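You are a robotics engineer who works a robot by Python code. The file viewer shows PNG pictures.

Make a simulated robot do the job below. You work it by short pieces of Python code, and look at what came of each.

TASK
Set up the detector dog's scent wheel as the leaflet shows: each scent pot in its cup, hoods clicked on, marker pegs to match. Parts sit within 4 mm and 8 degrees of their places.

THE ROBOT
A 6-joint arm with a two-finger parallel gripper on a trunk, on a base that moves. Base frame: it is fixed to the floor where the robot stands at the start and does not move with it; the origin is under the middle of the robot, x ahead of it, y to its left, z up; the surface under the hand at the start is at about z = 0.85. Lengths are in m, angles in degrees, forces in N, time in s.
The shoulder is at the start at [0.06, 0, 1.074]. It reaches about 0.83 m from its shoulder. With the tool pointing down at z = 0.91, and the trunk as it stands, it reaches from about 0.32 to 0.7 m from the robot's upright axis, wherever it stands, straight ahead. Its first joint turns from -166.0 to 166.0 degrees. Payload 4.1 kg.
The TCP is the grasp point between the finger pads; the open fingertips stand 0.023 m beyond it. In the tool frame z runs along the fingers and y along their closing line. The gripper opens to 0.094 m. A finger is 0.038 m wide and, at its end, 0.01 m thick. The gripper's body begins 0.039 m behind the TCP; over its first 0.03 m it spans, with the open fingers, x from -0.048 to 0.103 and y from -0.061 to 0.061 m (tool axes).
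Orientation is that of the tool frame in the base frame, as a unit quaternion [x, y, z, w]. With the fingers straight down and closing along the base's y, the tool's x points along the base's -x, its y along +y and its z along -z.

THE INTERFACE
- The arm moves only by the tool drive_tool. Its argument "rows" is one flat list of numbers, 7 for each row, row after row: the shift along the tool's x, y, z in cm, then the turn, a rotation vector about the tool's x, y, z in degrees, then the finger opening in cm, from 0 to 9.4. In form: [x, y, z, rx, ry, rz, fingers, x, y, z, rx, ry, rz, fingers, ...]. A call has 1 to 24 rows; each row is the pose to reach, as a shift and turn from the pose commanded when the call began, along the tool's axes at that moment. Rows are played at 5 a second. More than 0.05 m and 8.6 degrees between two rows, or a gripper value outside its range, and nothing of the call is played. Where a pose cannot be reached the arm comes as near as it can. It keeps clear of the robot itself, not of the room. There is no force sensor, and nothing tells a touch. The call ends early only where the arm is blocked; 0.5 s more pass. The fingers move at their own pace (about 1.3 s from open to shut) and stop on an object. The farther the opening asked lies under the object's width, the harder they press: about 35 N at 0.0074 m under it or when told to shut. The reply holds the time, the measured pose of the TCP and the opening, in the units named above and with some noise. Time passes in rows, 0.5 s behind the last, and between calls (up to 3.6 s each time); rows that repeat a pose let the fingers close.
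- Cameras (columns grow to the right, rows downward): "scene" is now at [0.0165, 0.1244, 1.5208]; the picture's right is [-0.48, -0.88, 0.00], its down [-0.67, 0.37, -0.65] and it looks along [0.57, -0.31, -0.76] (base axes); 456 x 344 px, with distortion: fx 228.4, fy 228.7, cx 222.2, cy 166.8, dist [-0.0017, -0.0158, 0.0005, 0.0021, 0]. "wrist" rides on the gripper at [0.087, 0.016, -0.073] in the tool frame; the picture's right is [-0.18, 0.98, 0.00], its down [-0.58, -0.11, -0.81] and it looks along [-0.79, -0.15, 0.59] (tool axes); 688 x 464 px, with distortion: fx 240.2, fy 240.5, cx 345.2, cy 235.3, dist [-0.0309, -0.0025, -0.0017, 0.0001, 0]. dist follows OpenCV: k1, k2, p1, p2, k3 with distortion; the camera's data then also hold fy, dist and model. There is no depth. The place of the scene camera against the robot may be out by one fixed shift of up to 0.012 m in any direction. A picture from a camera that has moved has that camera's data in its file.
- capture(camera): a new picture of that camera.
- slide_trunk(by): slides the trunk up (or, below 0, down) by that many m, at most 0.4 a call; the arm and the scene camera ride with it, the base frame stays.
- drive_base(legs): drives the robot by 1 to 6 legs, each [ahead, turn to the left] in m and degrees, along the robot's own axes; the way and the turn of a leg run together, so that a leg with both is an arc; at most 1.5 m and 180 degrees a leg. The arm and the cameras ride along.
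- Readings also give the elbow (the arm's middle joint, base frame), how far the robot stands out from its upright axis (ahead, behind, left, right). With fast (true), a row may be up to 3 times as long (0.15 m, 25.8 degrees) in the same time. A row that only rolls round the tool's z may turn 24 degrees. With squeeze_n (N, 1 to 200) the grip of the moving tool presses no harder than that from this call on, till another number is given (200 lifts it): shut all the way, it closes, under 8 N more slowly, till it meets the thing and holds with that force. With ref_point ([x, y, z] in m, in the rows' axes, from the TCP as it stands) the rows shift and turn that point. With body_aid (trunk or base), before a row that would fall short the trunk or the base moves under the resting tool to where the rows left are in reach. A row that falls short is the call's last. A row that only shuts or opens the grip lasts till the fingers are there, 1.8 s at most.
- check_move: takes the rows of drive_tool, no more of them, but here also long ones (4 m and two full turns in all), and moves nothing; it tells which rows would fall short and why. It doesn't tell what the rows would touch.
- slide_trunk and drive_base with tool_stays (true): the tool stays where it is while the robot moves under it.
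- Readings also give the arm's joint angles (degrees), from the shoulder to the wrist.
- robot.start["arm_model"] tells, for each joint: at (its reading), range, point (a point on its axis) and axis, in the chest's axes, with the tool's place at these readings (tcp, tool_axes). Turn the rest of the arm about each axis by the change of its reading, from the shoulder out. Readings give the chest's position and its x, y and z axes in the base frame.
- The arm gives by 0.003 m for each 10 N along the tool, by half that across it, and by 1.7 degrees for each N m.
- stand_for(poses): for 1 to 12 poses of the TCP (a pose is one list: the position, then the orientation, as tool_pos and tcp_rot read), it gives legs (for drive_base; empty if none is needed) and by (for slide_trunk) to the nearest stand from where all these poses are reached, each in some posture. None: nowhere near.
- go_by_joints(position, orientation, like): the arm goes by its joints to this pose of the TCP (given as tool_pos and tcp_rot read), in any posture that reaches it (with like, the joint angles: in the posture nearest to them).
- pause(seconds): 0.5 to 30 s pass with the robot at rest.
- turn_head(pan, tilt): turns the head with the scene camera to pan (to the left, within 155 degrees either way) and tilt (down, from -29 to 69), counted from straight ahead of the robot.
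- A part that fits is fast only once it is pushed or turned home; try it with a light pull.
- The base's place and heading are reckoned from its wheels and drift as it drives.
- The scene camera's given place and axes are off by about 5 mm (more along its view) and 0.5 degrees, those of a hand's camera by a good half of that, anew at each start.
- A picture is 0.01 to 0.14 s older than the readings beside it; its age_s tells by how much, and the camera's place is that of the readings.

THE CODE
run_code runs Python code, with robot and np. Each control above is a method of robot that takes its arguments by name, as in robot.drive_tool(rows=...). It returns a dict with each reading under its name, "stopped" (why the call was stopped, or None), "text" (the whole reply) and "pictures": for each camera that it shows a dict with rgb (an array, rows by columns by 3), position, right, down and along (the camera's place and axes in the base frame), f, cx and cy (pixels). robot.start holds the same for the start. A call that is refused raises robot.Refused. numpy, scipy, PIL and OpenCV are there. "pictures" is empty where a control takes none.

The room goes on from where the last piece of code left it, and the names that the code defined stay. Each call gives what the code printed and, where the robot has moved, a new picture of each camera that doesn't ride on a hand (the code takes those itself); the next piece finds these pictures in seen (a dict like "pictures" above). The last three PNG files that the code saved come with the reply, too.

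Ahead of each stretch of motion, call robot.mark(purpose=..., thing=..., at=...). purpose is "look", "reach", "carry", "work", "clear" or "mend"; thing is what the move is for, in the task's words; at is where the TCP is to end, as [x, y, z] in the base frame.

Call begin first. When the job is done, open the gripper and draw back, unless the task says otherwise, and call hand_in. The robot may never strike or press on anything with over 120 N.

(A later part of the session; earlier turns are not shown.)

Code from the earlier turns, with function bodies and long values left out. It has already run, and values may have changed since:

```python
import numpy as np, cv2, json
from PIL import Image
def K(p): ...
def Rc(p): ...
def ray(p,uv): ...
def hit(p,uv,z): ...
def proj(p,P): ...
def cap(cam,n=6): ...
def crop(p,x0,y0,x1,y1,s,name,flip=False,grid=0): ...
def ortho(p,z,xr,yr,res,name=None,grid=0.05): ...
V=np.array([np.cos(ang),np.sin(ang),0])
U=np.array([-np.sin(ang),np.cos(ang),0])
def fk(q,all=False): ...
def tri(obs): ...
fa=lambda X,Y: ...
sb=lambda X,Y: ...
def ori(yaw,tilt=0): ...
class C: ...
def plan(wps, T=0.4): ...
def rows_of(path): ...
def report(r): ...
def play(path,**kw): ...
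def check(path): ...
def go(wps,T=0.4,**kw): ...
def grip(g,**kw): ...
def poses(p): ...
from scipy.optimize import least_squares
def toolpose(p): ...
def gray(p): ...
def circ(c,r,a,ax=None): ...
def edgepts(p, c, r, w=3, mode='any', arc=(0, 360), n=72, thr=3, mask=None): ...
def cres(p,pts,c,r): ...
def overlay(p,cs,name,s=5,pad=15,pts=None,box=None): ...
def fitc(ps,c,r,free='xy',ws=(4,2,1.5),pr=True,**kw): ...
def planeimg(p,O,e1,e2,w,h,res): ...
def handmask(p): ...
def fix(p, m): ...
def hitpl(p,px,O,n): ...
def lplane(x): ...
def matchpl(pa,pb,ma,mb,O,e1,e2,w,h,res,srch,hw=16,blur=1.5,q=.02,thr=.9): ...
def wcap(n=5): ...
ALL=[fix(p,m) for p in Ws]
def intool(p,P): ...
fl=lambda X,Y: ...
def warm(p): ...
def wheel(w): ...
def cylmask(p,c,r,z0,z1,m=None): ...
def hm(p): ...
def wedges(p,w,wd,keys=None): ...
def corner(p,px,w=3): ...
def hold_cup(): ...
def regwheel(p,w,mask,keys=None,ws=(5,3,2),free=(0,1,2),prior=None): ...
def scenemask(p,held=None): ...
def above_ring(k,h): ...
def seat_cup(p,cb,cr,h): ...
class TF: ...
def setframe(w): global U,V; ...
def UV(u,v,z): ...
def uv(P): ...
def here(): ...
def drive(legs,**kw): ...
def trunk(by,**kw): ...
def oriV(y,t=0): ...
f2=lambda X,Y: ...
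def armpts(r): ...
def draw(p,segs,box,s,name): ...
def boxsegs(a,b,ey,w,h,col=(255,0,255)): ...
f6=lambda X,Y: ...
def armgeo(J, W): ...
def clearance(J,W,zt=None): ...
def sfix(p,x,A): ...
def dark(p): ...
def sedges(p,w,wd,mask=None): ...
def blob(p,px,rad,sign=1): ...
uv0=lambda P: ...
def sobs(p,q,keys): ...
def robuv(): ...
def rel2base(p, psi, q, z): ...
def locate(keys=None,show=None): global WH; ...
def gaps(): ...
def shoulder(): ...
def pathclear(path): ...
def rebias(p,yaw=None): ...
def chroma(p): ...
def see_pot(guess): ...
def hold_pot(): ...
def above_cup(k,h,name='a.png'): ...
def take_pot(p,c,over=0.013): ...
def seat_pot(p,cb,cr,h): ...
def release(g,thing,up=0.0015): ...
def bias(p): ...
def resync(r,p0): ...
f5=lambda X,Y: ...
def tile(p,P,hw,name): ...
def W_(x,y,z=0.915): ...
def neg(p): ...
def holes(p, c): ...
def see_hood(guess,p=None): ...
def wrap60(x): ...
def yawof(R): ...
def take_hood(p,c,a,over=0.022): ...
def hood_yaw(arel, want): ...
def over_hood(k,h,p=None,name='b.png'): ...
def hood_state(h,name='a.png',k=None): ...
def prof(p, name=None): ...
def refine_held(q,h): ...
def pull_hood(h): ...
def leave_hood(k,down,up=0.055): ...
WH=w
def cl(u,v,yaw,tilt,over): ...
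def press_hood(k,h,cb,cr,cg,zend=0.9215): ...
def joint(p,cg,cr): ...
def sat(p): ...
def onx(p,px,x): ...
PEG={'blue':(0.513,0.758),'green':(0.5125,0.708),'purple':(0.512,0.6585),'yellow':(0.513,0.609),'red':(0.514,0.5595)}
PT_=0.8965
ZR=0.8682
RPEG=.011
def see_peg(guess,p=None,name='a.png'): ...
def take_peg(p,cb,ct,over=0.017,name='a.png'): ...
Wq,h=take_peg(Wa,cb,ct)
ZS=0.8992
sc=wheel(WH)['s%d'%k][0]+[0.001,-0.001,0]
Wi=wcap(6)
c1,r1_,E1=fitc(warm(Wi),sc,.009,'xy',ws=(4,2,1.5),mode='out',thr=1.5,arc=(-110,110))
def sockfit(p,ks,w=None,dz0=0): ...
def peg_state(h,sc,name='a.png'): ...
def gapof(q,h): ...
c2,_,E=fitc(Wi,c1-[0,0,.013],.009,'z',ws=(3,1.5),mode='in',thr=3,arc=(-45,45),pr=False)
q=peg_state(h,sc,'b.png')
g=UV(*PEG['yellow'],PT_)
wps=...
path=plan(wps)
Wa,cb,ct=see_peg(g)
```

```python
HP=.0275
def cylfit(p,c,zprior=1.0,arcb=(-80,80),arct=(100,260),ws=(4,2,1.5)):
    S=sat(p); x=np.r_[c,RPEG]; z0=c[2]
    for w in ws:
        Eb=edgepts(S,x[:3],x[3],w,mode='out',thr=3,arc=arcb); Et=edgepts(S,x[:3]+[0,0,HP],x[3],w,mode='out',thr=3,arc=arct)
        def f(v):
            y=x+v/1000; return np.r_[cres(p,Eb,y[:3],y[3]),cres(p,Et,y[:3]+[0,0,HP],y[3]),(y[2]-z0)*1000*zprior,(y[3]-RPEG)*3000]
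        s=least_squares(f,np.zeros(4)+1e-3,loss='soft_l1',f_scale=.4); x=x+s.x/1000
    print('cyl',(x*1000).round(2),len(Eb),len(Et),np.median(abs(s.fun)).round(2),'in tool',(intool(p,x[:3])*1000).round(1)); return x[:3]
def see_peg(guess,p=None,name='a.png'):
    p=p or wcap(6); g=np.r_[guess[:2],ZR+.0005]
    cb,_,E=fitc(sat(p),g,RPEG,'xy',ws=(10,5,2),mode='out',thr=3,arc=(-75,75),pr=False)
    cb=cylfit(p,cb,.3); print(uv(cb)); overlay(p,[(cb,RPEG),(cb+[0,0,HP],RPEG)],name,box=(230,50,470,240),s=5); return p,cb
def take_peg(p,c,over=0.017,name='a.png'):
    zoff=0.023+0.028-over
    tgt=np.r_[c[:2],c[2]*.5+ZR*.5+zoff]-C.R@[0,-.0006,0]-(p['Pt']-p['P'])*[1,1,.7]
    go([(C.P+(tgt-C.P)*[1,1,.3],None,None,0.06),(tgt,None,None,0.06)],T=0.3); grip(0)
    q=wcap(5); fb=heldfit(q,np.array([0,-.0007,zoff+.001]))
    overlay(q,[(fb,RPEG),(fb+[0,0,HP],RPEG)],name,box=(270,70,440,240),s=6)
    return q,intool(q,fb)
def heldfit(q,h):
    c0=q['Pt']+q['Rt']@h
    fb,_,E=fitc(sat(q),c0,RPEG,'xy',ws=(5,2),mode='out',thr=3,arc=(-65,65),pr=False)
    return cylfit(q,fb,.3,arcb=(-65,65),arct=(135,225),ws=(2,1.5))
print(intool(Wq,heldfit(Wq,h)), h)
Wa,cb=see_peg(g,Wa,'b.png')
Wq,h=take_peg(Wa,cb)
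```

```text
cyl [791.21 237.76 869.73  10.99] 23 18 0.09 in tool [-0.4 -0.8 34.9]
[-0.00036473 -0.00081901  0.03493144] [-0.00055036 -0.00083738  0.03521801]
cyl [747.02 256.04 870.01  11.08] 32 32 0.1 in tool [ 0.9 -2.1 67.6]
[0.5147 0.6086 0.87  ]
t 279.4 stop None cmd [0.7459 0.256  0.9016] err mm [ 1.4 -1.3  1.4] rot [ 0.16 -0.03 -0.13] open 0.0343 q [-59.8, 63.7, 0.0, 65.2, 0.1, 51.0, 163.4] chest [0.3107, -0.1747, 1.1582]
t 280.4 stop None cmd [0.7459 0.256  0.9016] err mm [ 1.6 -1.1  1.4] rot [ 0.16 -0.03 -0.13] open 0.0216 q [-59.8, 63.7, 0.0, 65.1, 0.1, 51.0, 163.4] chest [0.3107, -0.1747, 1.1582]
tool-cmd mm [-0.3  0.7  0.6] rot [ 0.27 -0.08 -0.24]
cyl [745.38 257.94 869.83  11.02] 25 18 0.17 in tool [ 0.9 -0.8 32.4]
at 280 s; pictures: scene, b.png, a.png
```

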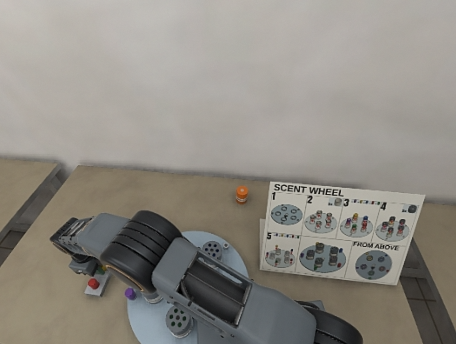

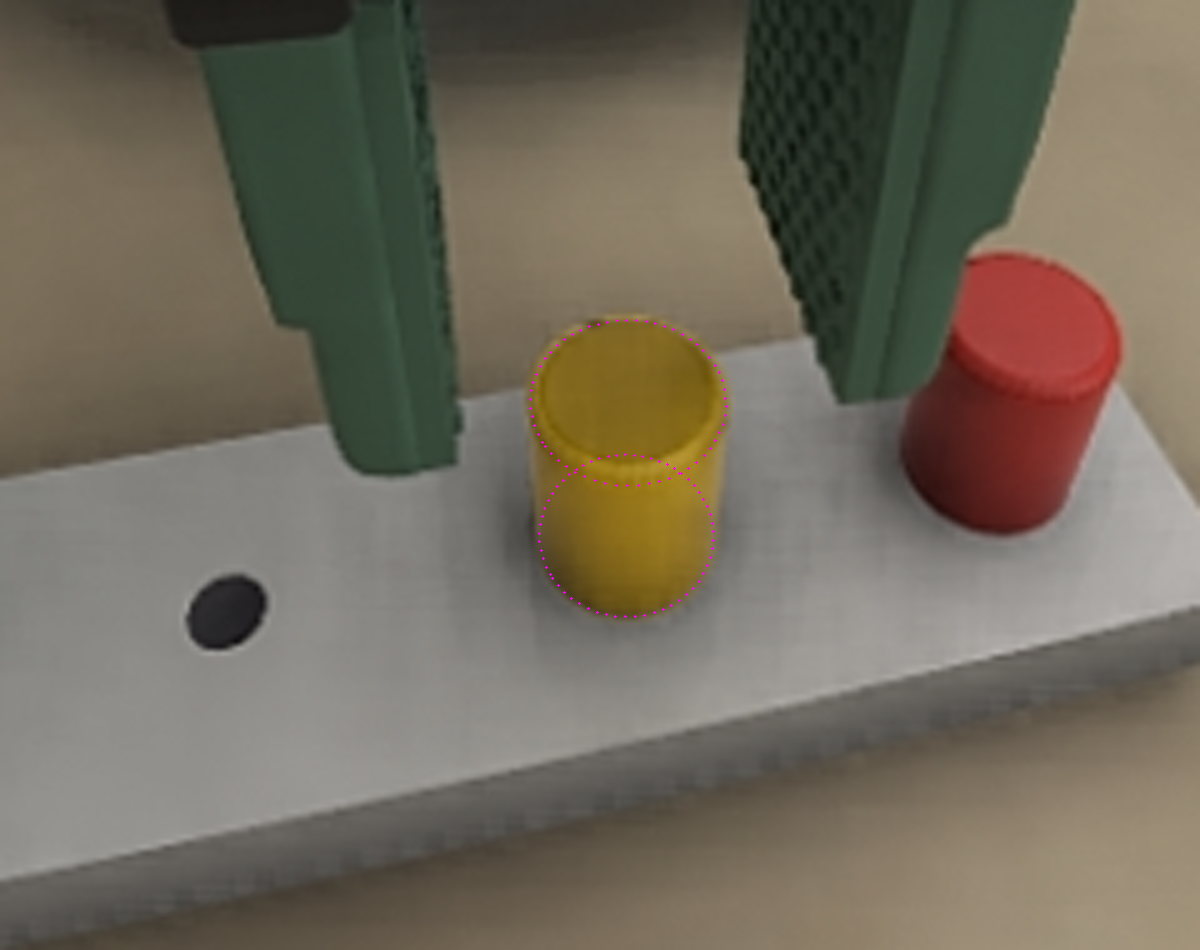

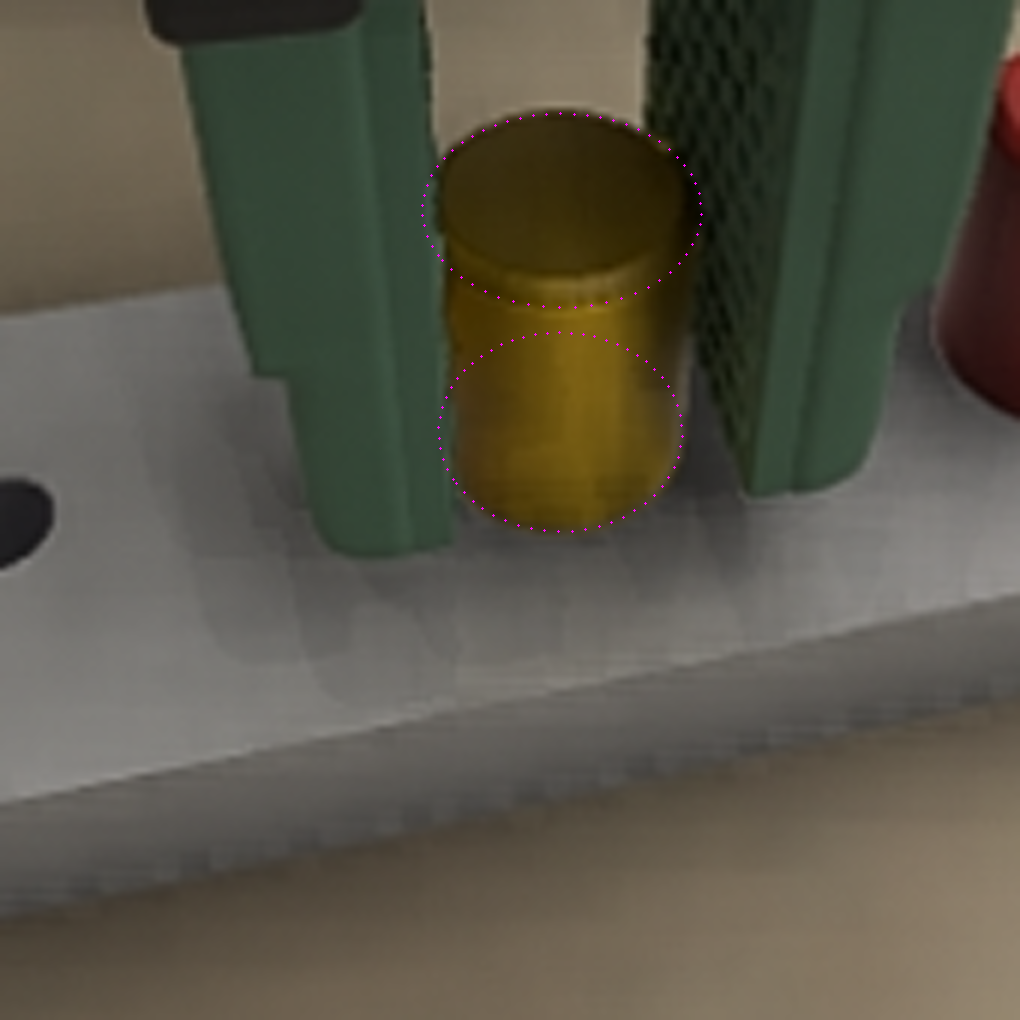

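```python
k=2; sc=wheel(WH)['s%d'%k][0]+[-0.0008,-0.0008,0]; Rp=oriV(-116)
pre=np.r_[sc[:2],ZS+0.024]-Rp@h
robot.mark(purpose='carry',thing='yellow marker peg',at=(pre-[0,0,.024]).tolist())
wps=[(C.P+[0,0,.025],None,None,0.07),(C.P+[0,0,.055],None,None,0.14),(UV(0.45,0.66,0.972),oriV(-101),None,0.2),(pre+[0,0,.009]+U*.006+V*.003,Rp,None,0.2),(pre,None,None,0.05)]
path=plan(wps); print(check(path))
def hoodgap(path,g=None):
    # least clearance (mm) of fingers and gripper body from the five hoods
    out=[]; wm=wheel(WH)
    for P,R,gg in path:
        gg=(g or max(gg,2.2))/200; best=1
        for i in range(5):
            c=R.T@(np.r_[wm['r%d'%i][0][:2],P[2]]-P)
            for (x0,x1,y1,zlow) in [(-.019,.019,gg+.016,P[2]-.023),(-.048,.103,.061,P[2]+.039)]:
                dh=np.hypot(max(x0-c[0],c[0]-x1,0),max(abs(c[1])-y1,0))-.029; dz=zlow-.963
                best=min(best,max(dh,dz) if min(dh,dz)<0 else np.hypot(dh,dz))
        out.append(round(best*1000))
    return out
print(hoodgap(path),hoodgap([(pre-[0,0,.024],Rp,3.2)]))
assert min(hoodgap(path))>5
play(path)
def over_sock(k,h,p=None,name='a.png',arc=(-110,110)):
    p=p or wcap(6); sc=wheel(WH)['s%d'%k][0]
    c0=p['Pt']+p['Rt']@h
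    fb,_,E=fitc(sat(p),c0,RPEG,'xy',ws=(3,1.5),mode='out',thr=3,arc=[(-70,-22),(22,70)],pr=False)
    c3,r3,E=fitc(p,sc-[0,0,.001],.0044,'xy',ws=(6,4,2),mode='in',thr=3,arc=(-120,120),pr=False)
    c1,_,E=fitc(warm(p),c3+[0,0,.001],.009,'xy',ws=(3,2,1.5),mode='out',thr=1.5,arc=arc)
    c2,r2,E=fitc(p,c1-[0,0,.0135],.009,'xy',ws=(3,2,1.5),mode='in',thr=3,arc=(-70,70))
    c3,r3,E=fitc(p,c3,.0044,'xyr',ws=(2,1.5),mode='in',thr=3,arc=(0,360))
    print('slip',((fb-c0)*1000).round(1),'peg-top',((fb-c1)*1000).round(1),'peg-base',((fb-c2)*1000).round(1),'peg-hole',((fb-c3)*1000).round(1),'z read',round((p['r']['tool_pos'][2]-p['Pt'][2])*1000,1))
    overlay(p,[(c1,.009),(c2,.009),(c3,r3),(fb,RPEG)],name,box=(300,90,390,180),s=11)
    return p,fb,c1,c2,c3
Wi,fb,c1,c2,c3=over_sock(k,h)
```

```text
every row is in reach
[118, 118, 118, 115, 102, 86, 72, 53, 31, 14, 7, 6] [6]
t 283.1 stop None cmd [0.7748 0.0343 0.9556] err mm [-0.4  0.4  0.3] rot [ 0.4  -0.09  0.15] open 0.0216 q [-38.7, 39.2, 0.0, 103.0, 0.5, 37.4, 165.7] chest [0.3107, -0.1748, 1.1582]
tool-cmd mm [-0.5  0.3  0.5] rot [ 0.48 -0.35  0.18]
fit [774.3  36.9 899.2   9. ] n [44] mad px 0.1
fit [774.7  37.  885.7   9. ] n [28] mad px 0.08
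fit [774.4  37.  898.2   4.3] n [68] mad px 0.16
slip [ 0.  -0.2  0. ] peg-top [ 0.3 -1.  24.5] peg-base [-0.  -1.2 38. ] peg-hole [ 0.2 -1.2 25.5] z read -0.1
at 283 s; pictures: scene, a.png
```

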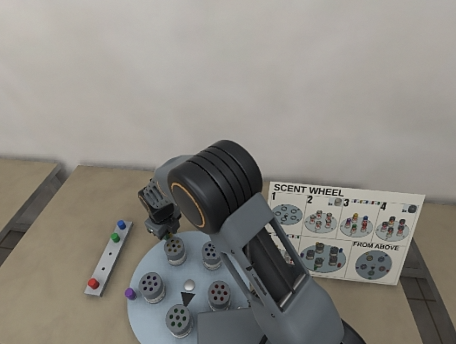

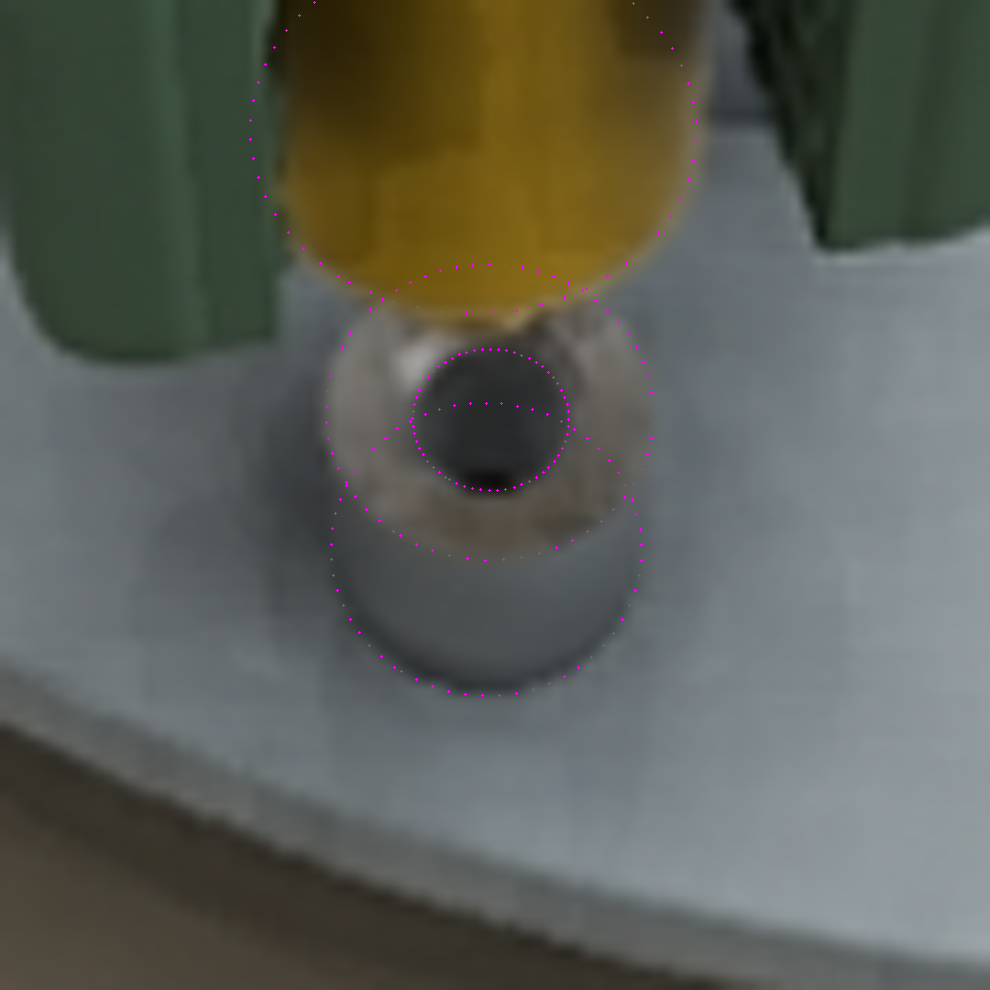

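```python
def insert_peg(k,h,fb,cs,thing,over=0.0022):
    d=(cs-fb)*[1,1,0]; P0=C.P+d; z0=fb[2]
    robot.mark(purpose='work',thing=thing+' into its socket',at=(P0+[0,0,ZS-z0]).tolist())
    go([(P0+[0,0,-.005],None,None,0.04),(P0+[0,0,0.909-z0],None,None,0.03),(P0+[0,0,ZS-over-z0],None,None,0.025)],T=0.3)
    q=peg_state(h,cs); print('foot over disc',gapof(q,h)); return q
q=insert_peg(k,h,fb,(c1+c2+c3)/3,'yellow marker peg')
```

```text
t 284.6 stop None cmd [0.7746 0.0354 0.9289] err mm [1.9 0.8 6.7] rot [ 0.67 -0.48  0.15] open 0.0216 q [-38.9, 42.2, 0.0, 102.3, 0.5, 34.8, 165.9] chest [0.3102, -0.175, 1.1584]
tool-cmd mm [0.5 0.1 6. ] rot [ 0.58 -0.55  0.01]
foot z 0.9025 cmd 0.8965 slip [-0.1 -0.2  0. ]
peg-socket [ 0.6  0.8 16. ]
foot over disc 14.75
at 285 s; pictures: scene, a.png
```

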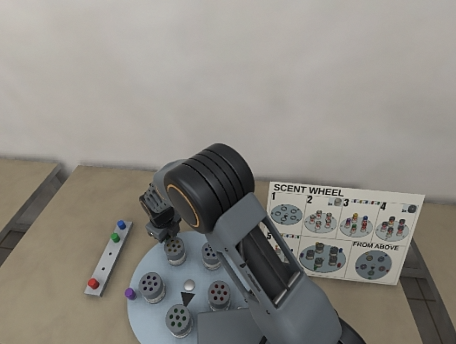

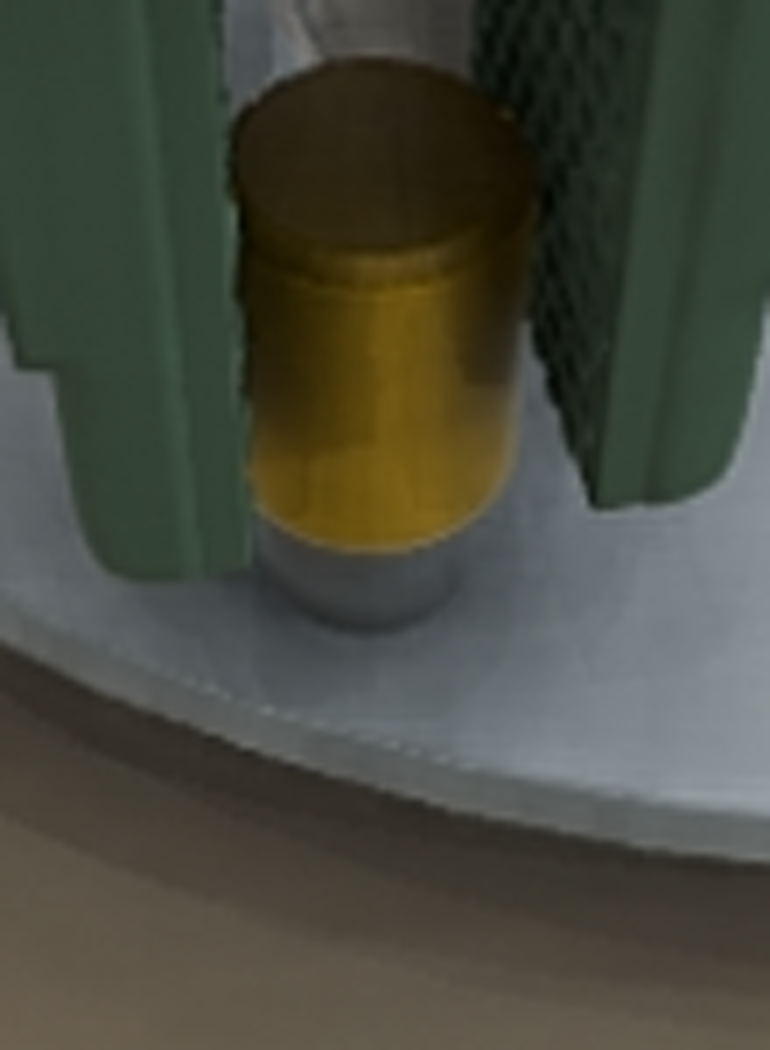

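```python
release(3.2,'yellow marker peg',up=0.004)
q=peg_state(h,c1,'b.png'); print(gapof(q,h))
fb2=cylfit(q,q['Pt']+q['Rt']@h,.1); print(gapof(q,intool(q,fb2)))
```

```text
t 285.5 stop None cmd [0.7746 0.0354 0.9329] err mm [ 0.6 -2.   1.3] rot [0.21 0.08 0.15] open 0.0316 q [-38.8, 42.2, 0.0, 102.3, 0.5, 35.4, 165.8] chest [0.3108, -0.1747, 1.1581]
tool-cmd mm [0.2 0.3 0.6] rot [ 0.22 -0.05  0.07]
foot z 0.9011 cmd 0.9005 slip [1.  1.1 0. ]
peg-socket [-0.2  0.4 14.6]
14.57
cyl [778.79  39.72 904.83  10.47] 32 32 0.2 in tool [ 5.5 -0.3 28.6]
14.38
at 286 s; pictures: scene, b.png
```

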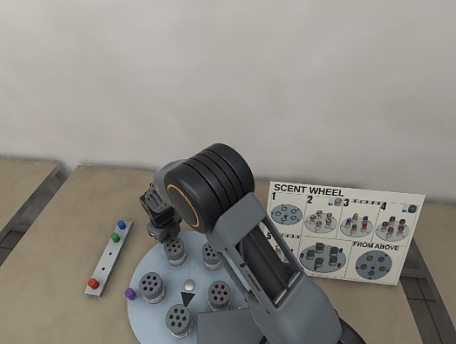

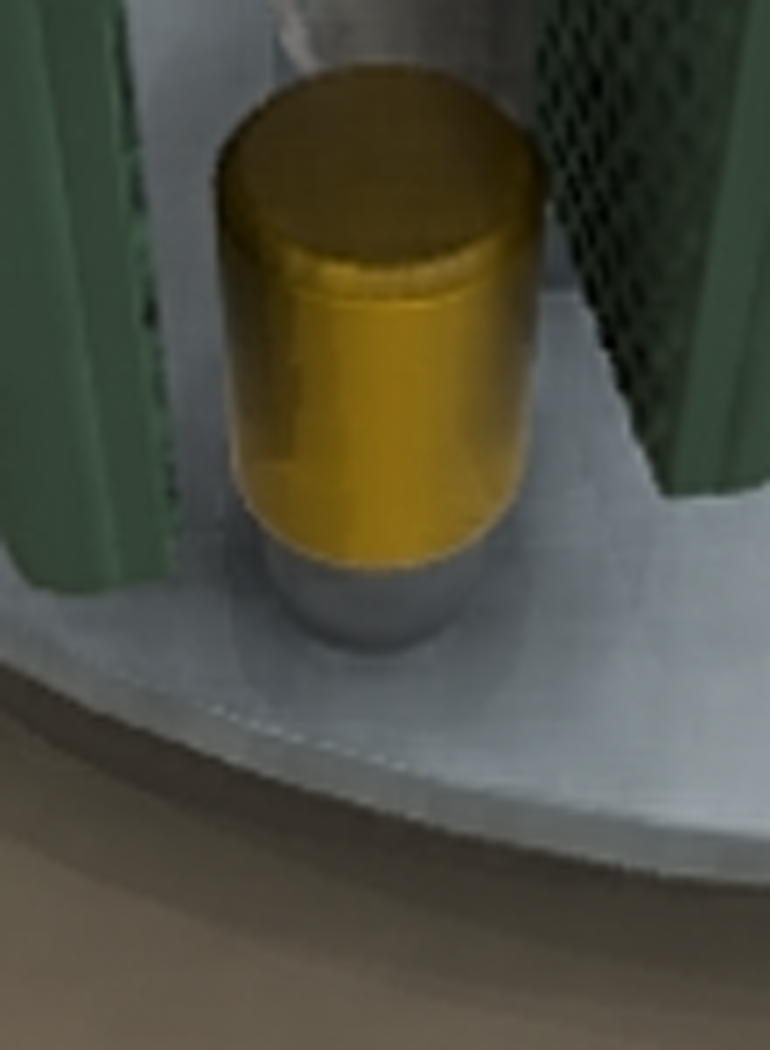

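```python
qq=wcap(12)
def pegreport(p,sc,name=None,mode='chroma'):
    S=sat(p)
    c2,_,E=fitc(p,np.r_[sc[:2],.8857],.009,'xy',ws=(4,2,1.5),mode='in',thr=2,arc=(-65,65),pr=False)
    fb,_,E=fitc(chroma(p),np.r_[c2[:2],ZS],RPEG,'xy',ws=(3,2,1.5),mode='out',thr=2,arc=(-70,70),pr=False)
    ft,_,E=fitc(p,np.r_[c2[:2],ZS+HP],RPEG,'xy',ws=(4,2,1.5),mode='any',thr=2,arc=(110,250),pr=False)
    print('base',(c2*1000).round(1),'foot-base (tool)',(p['Rt'].T@(fb-c2)*1000).round(1),'top-foot (tool)',(p['Rt'].T@(ft-fb)*1000).round(1))
    if name: overlay(p,[(c2,.009),(fb,RPEG),(ft,RPEG)],name,box=(305,115,385,230),s=9)
pegreport(qq,c1,'a.png')
Wpur=[p_ for p_ in ALL if abs(p_['r']['t']-275.7)<.2][0]
pegreport(Wpur,np.array([.6315,.159,ZS]),'b.png')
for p_ in ALL[-8:]: print(p_['r']['t'],p_['Pt'].round(4))
```

```text
tool-cmd mm [0.2 0.3 0.6] rot [ 0.22 -0.05  0.07]
base [775.9  37.5 885.7] foot-base (tool) [ -0.7  -0.4 -13.5] top-foot (tool) [ -2.1  -0.5 -27.5]
base [630.8 158.9 885.7] foot-base (tool) [  0.3   0.  -13.5] top-foot (tool) [ -0.9  -0.2 -27.5]
274.3 [0.6331 0.1604 0.9387]
275.7 [0.6318 0.1598 0.9346]
278.0 [0.7484 0.2541 0.9376]
280.4 [0.7456 0.2566 0.9022]
283.1 [0.7742 0.0346 0.956 ]
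284.6 [0.7751 0.0355 0.9349]
285.5 [0.7749 0.0357 0.9335]
285.5 [0.7749 0.0357 0.9335]
at 286 s; pictures: a.png, b.png
```

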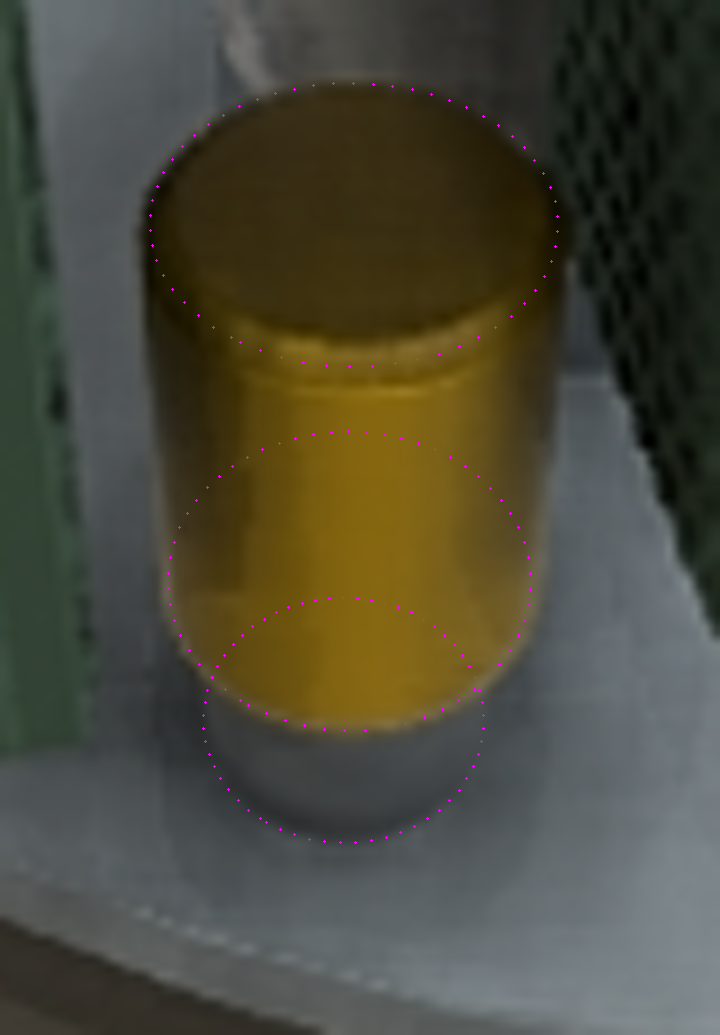

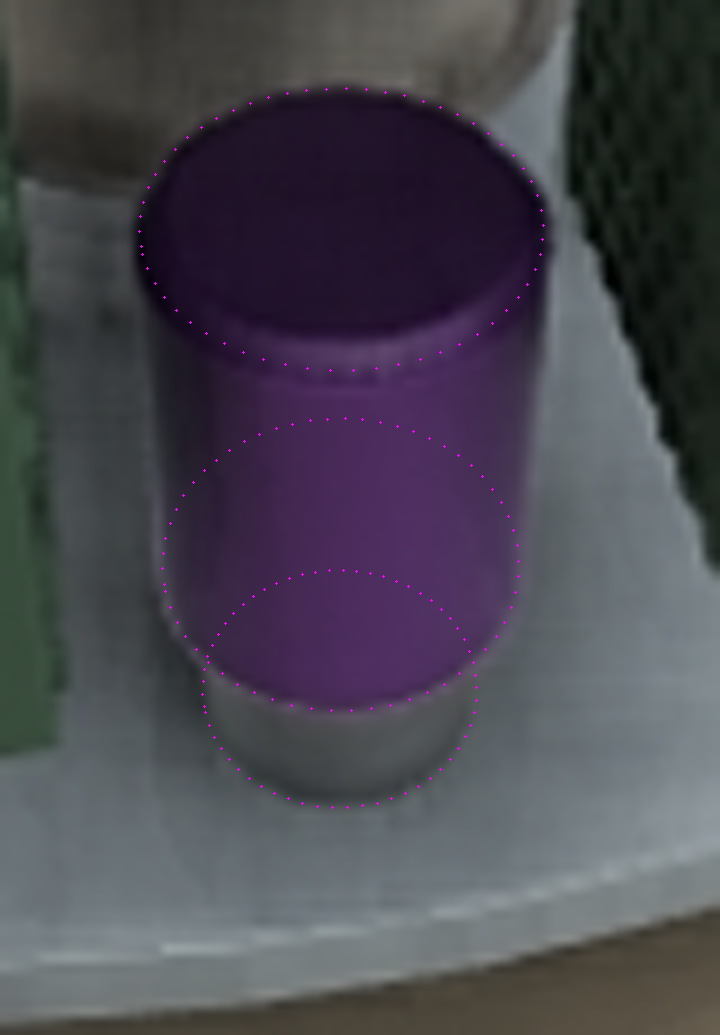

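```python
g=UV(*PEG['blue'],PT_)
robot.mark(purpose='reach',thing='blue marker peg',at=(g+[0,0,.005]).tolist())
wps=[(C.P+[0,0,.034],None,None,0.11),(UV(0.39,0.732,0.972),oriV(-105),3.4,0.18),(g+[0,0,.06]-U*.01,oriV(-88),None,0.18),(g+[0,0,.039],None,None,0.08)]
path=plan(wps); print(check(path),hoodgap(path))
play(path)
Wa,cb=see_peg(g)
```

```text
every row is in reach [6, 7, 19, 45, 65, 87, 110, 133, 147, 151, 153]
t 288.1 stop None cmd [0.8849 0.1986 0.9355] err mm [1.5 1.  2.4] rot [ 0.23 -0.12 -0.25] open 0.0335 q [-47.0, 77.4, 0.0, 31.7, 0.2, 70.6, 146.6] chest [0.3106, -0.1747, 1.1582]
tool-cmd mm [0.1 0.  1.7] rot [ 0.5  -0.09 -0.2 ]
cyl [885.15 199.37 869.75  11.07] 32 32 0.1 in tool [ 0.2 -0.1 67.4]
[0.5138 0.7579 0.8698]
at 288 s; pictures: scene, a.png
```

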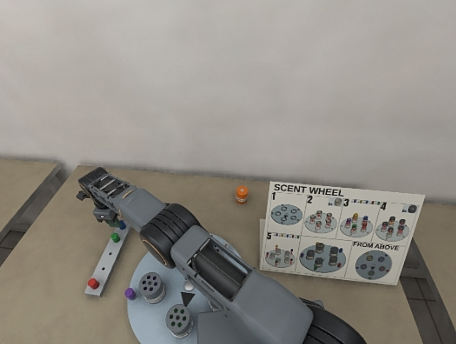

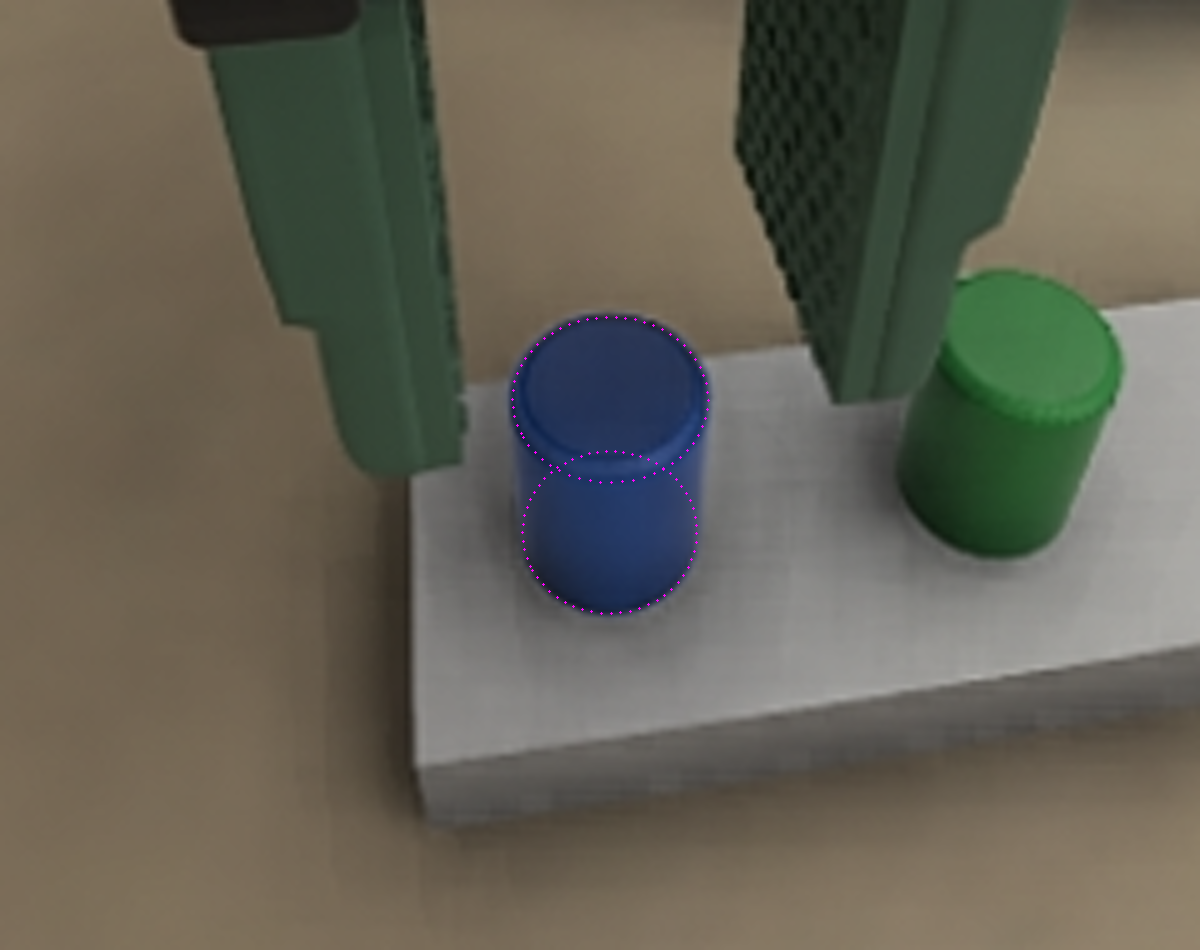

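```python
Wq,h=take_peg(Wa,cb,0.0145)
k=3; sc=wheel(WH)['s%d'%k][0]; Rp=oriV(-62)
pre=np.r_[sc[:2],ZS+0.024]-Rp@h
wps=[(C.P+[0,0,.025],None,None,0.07),(C.P+[0,0,.06],None,None,0.14),(UV(0.42,0.765,0.995),oriV(-84),None,0.22),(UV(0.22,0.752,1.0),oriV(-70),None,0.22),(pre+[0,0,.03]+V*.004,Rp,None,0.2),(pre,None,None,0.07)]
path=plan(wps); print(check(path)); print(hoodgap(path),hoodgap([(pre-[0,0,.024],Rp,3.2)]),pathclear(path))
print(np.array([uv(P+R@h) for P,R,g_ in path]).round(3))
```

```text
t 289.5 stop None cmd [0.8856 0.1991 0.9043] err mm [ 1.5 -0.8  2.1] rot [ 0.23 -0.12 -0.25] open 0.0335 q [-47.0, 82.4, 0.0, 27.5, 0.3, 69.8, 146.6] chest [0.3106, -0.1747, 1.1582]
t 290.3 stop None cmd [0.8856 0.1991 0.9043] err mm [ 1.6 -0.6  2. ] rot [ 0.23 -0.12 -0.25] open 0.0214 q [-47.0, 82.5, 0.0, 27.3, 0.2, 69.9, 146.6] chest [0.3107, -0.1747, 1.1582]
tool-cmd mm [0.5 0.1 1.8] rot [ 0.45 -0.24 -0.09]
cyl [885.11 198.99 868.95  11.02] 24 18 0.07 in tool [-0.9 -0.9 37.1]
every row is in reach
[153, 153, 153, 149, 131, 104, 84, 60, 43, 32, 42, 27, 8, 7, 9, 8, 8] [8] [1000. 1000. 1000. 1000.  309.  308.  298.  278.  252.  221.  188.  225.  281.  311.  298.  271.  260.]
[[0.513 0.758 0.871]
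 [0.513 0.758 0.88 ]
 [0.513 0.758 0.898]
 [0.505 0.758 0.919]
 [0.48  0.76  0.937]
 [0.44  0.762 0.95 ]
 [0.399 0.762 0.957]
 [0.357 0.76  0.959]
 [0.315 0.758 0.96 ]
 [0.273 0.755 0.962]
 [0.232 0.751 0.962]
 [0.193 0.742 0.96 ]
 [0.158 0.73  0.956]
 [0.137 0.722 0.948]
 [0.131 0.718 0.936]
 [0.131 0.717 0.927]
 [0.131 0.716 0.923]]
at 290 s; pictures: scene, a.png
```

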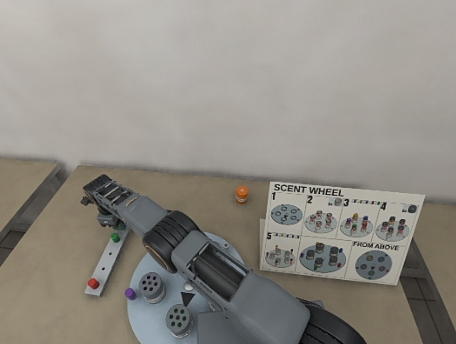

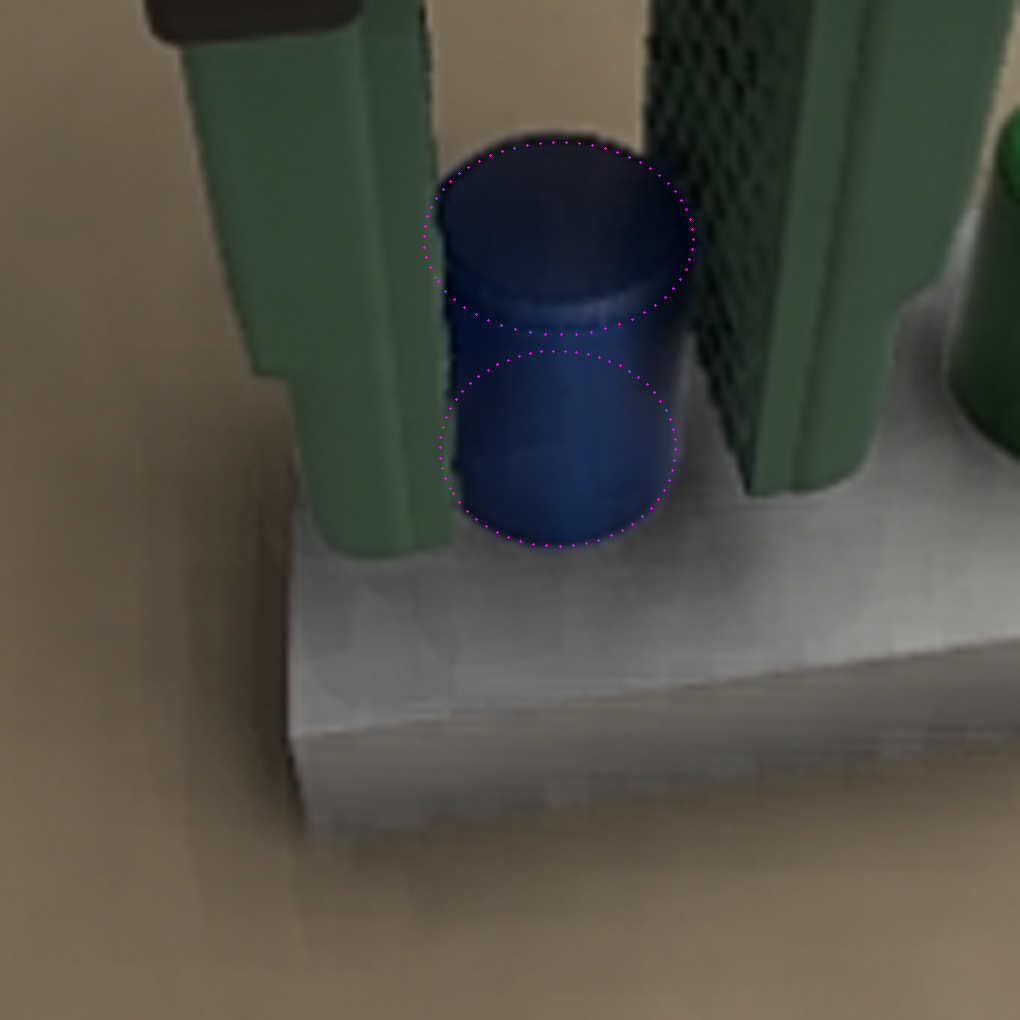

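```python
h=np.array([-.0006,-.0009,.0367]); pre=np.r_[sc[:2],ZS+0.024]-Rp@h
wps=[(C.P+[0,0,.025],None,None,0.07),(C.P+[0,0,.06],None,None,0.14),(UV(0.42,0.765,0.995),oriV(-84),None,0.22),(UV(0.22,0.755,1.005),oriV(-70),None,0.22),(pre+[0,0,.04]+V*.007,Rp,None,0.2),(pre,None,None,0.08)]
path=plan(wps); print(hoodgap(path)); assert min(hoodgap(path))>6
robot.mark(purpose='carry',thing='blue marker peg',at=(pre-[0,0,.024]).tolist())
play(path)
Wi=wcap(8); Image.fromarray(Wi['rgb'][::-1,::-1]).resize((1376,928),Image.LANCZOS).save('b.png')
Wi,fb,c1,c2,c3=over_sock(k,h,Wi)
```

```text
[153, 153, 154, 148, 127, 100, 82, 56, 43, 36, 48, 27, 15, 11, 10, 9, 8]
t 294.1 stop None cmd [ 0.7047 -0.1391  0.9599] err mm [ 1.2  1.2 -0.9] rot [ 0.16  0.01 -0.21] open 0.0214 q [-18.3, 24.9, 0.0, 130.0, 0.3, 25.1, 91.8] chest [0.3108, -0.1747, 1.1582]
tool-cmd mm [ 1.5  1.  -1.7] rot [ 0.27 -0.03 -0.4 ]
fit [ 704.2 -139.1  899.2    9. ] n [43] mad px 0.1
fit [ 704.1 -138.7  885.7    9. ] n [26] mad px 0.18
fit [ 703.4 -138.   898.2    3.9] n [62] mad px 0.29
slip [ 0.1 -0.2  0. ] peg-top [ 1.2  0.2 22.3] peg-base [ 1.3 -0.2 35.8] peg-hole [ 2.1 -0.9 23.3] z read 0.8
at 294 s; pictures: scene, b.png, a.png
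```

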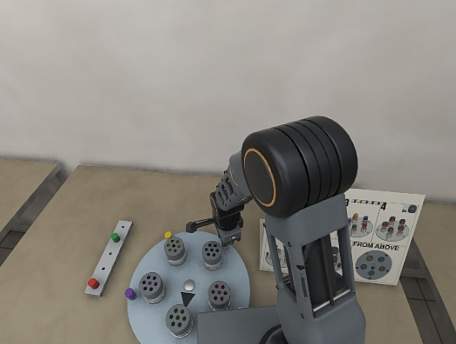

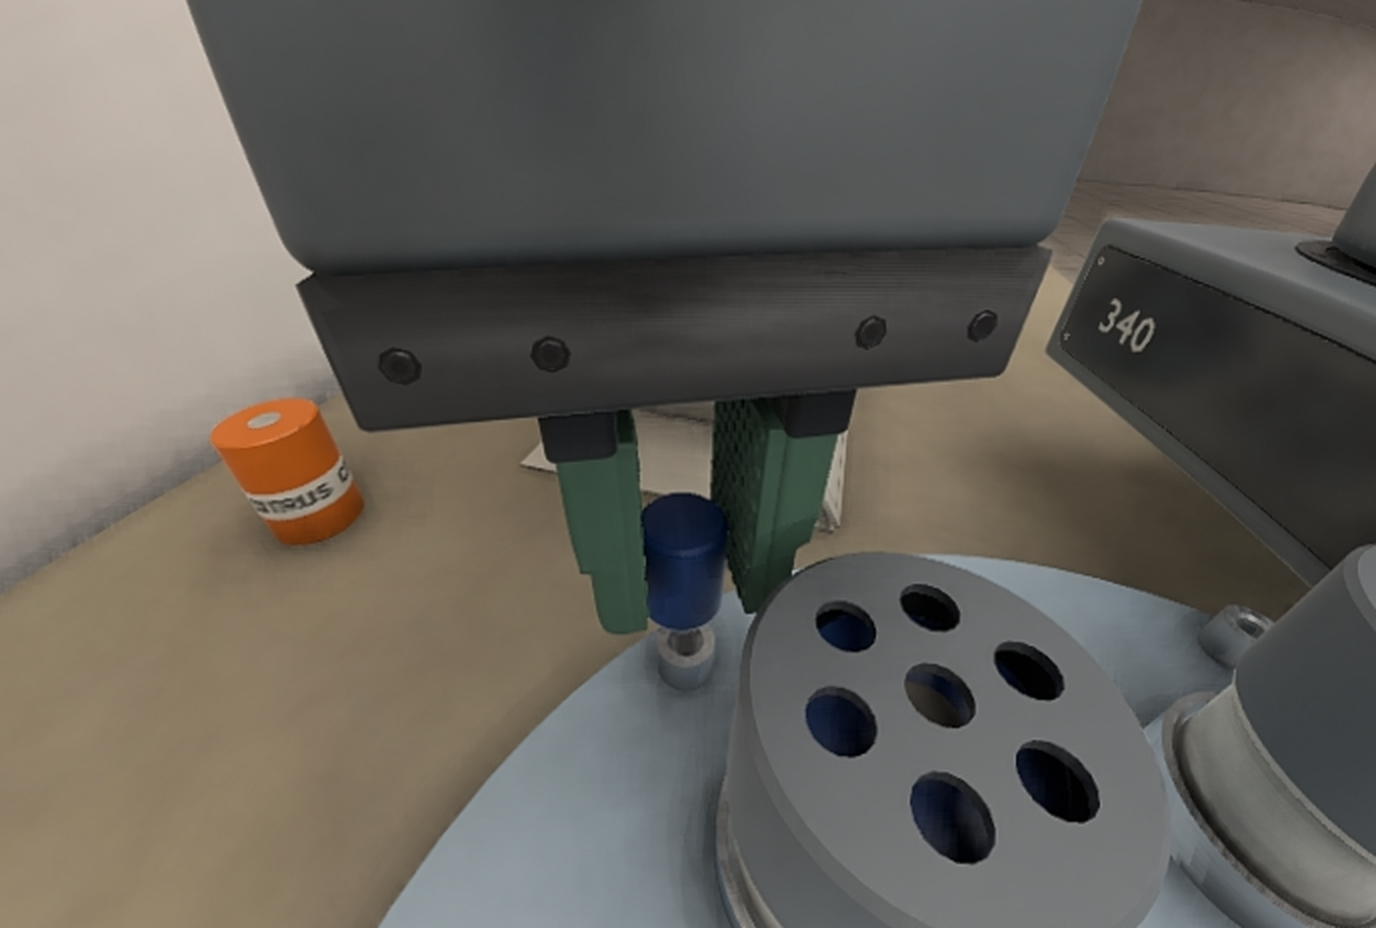

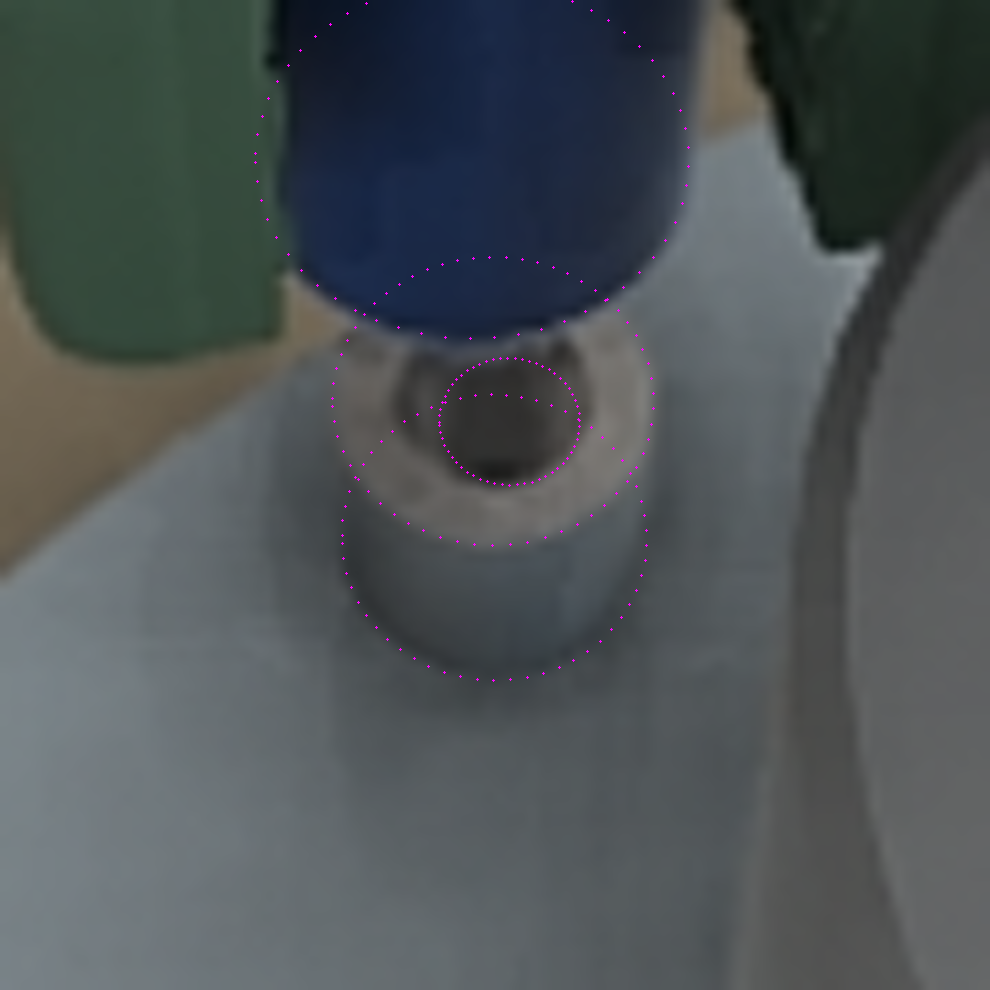

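```python
rc=wheel(WH)['r3'][0]
a2,cc,rr=holes(Wi,np.r_[rc[:2],.9635]); a2,cc,rr=holes(Wi,cc); print('hood top',cc,rr,'z by pitch',Wi['position'][2]-(Wi['position'][2]-cc[2])*.01567/rr)
cs=(c1+c2)/2-Wi['Rt'][:,0]*.0002
q=insert_peg(k,h,fb,cs,'blue marker peg',over=0.002)
```

```text
hood top [ 0.67200528 -0.085849    0.9635    ] 0.01580177700192233 z by pitch 0.9640740943557068
t 295.6 stop None cmd [ 0.7034 -0.1393  0.9356] err mm [1.1 1.2 2.2] rot [ 0.16  0.01 -0.21] open 0.0214 q [-18.4, 28.6, 0.0, 129.9, 0.3, 21.5, 92.0] chest [0.3104, -0.1748, 1.1583]
tool-cmd mm [1.  1.4 1.3] rot [ 0.22 -0.09 -0.33]
foot z 0.9002 cmd 0.8989 slip [ 0.2 -0.1  0. ]
peg-socket [-0.2 -0.5 13.7]
foot over disc 14.94
at 296 s; pictures: scene, a.png
```

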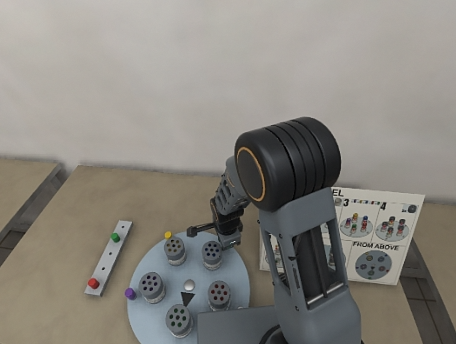

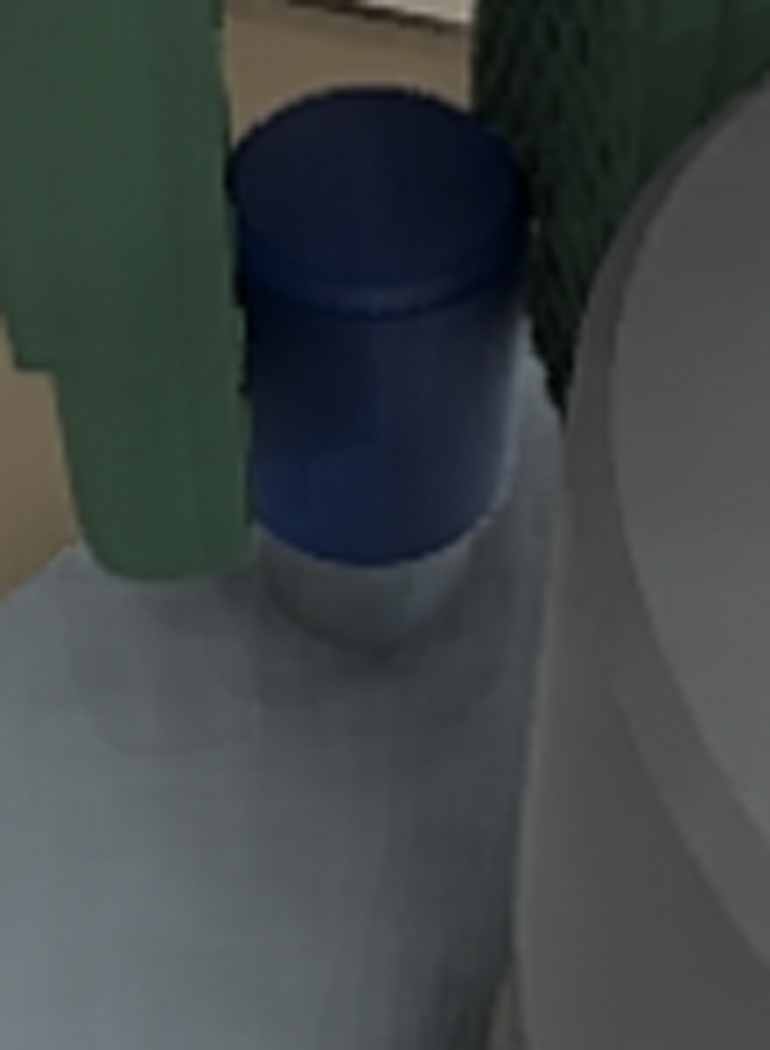

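```python
release(3.2,'blue marker peg',up=0.0015)
qb=wcap(8); pegreport(qb,c1,'b.png')
g=UV(0.5135,0.708,PT_)
robot.mark(purpose='reach',thing='green marker peg',at=(g+[0,0,.005]).tolist())
wps=[(C.P+[0,0,.055],None,None,0.12),(UV(0.19,0.735,1.008),oriV(-58),3.4,0.2),(UV(0.37,0.725,1.0),oriV(-47),None,0.23),(g+[0,0,.06]-U*.012,oriV(-38),None,0.2),(g+[0,0,.039],None,None,0.08)]
path=plan(wps); print(check(path),hoodgap(path)); assert min(hoodgap(path))>6
play(path)
Wa,cb=see_peg(g)
```

```text
t 296.6 stop None cmd [ 0.7034 -0.1393  0.9371] err mm [ 0.5  1.6 -0.9] rot [ 0.16  0.01 -0.21] open 0.0327 q [-18.5, 28.5, 0.0, 130.1, 0.3, 21.3, 92.0] chest [0.3107, -0.1748, 1.1582]
tool-cmd mm [-0.4  1.  -0. ] rot [ 0.19 -0.07 -0.35]
base [ 702.4 -138.5  885.7] foot-base (tool) [ -1.8   0.5 -13.5] top-foot (tool) [ -2.1  -0.4 -27.5]
every row is in reach [9, 9, 5, 12, 21, 35, 18, 20, 41, 70, 84, 105, 121, 127, 129]
Traceback (most recent call last):
  File "code131", line 6, in <module>
    path=plan(wps); print(check(path),hoodgap(path)); assert min(hoodgap(path))>6
                                                             ^^^^^^^^^^^^^^^^^^^^
AssertionError
at 297 s; pictures: scene, b.png
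```

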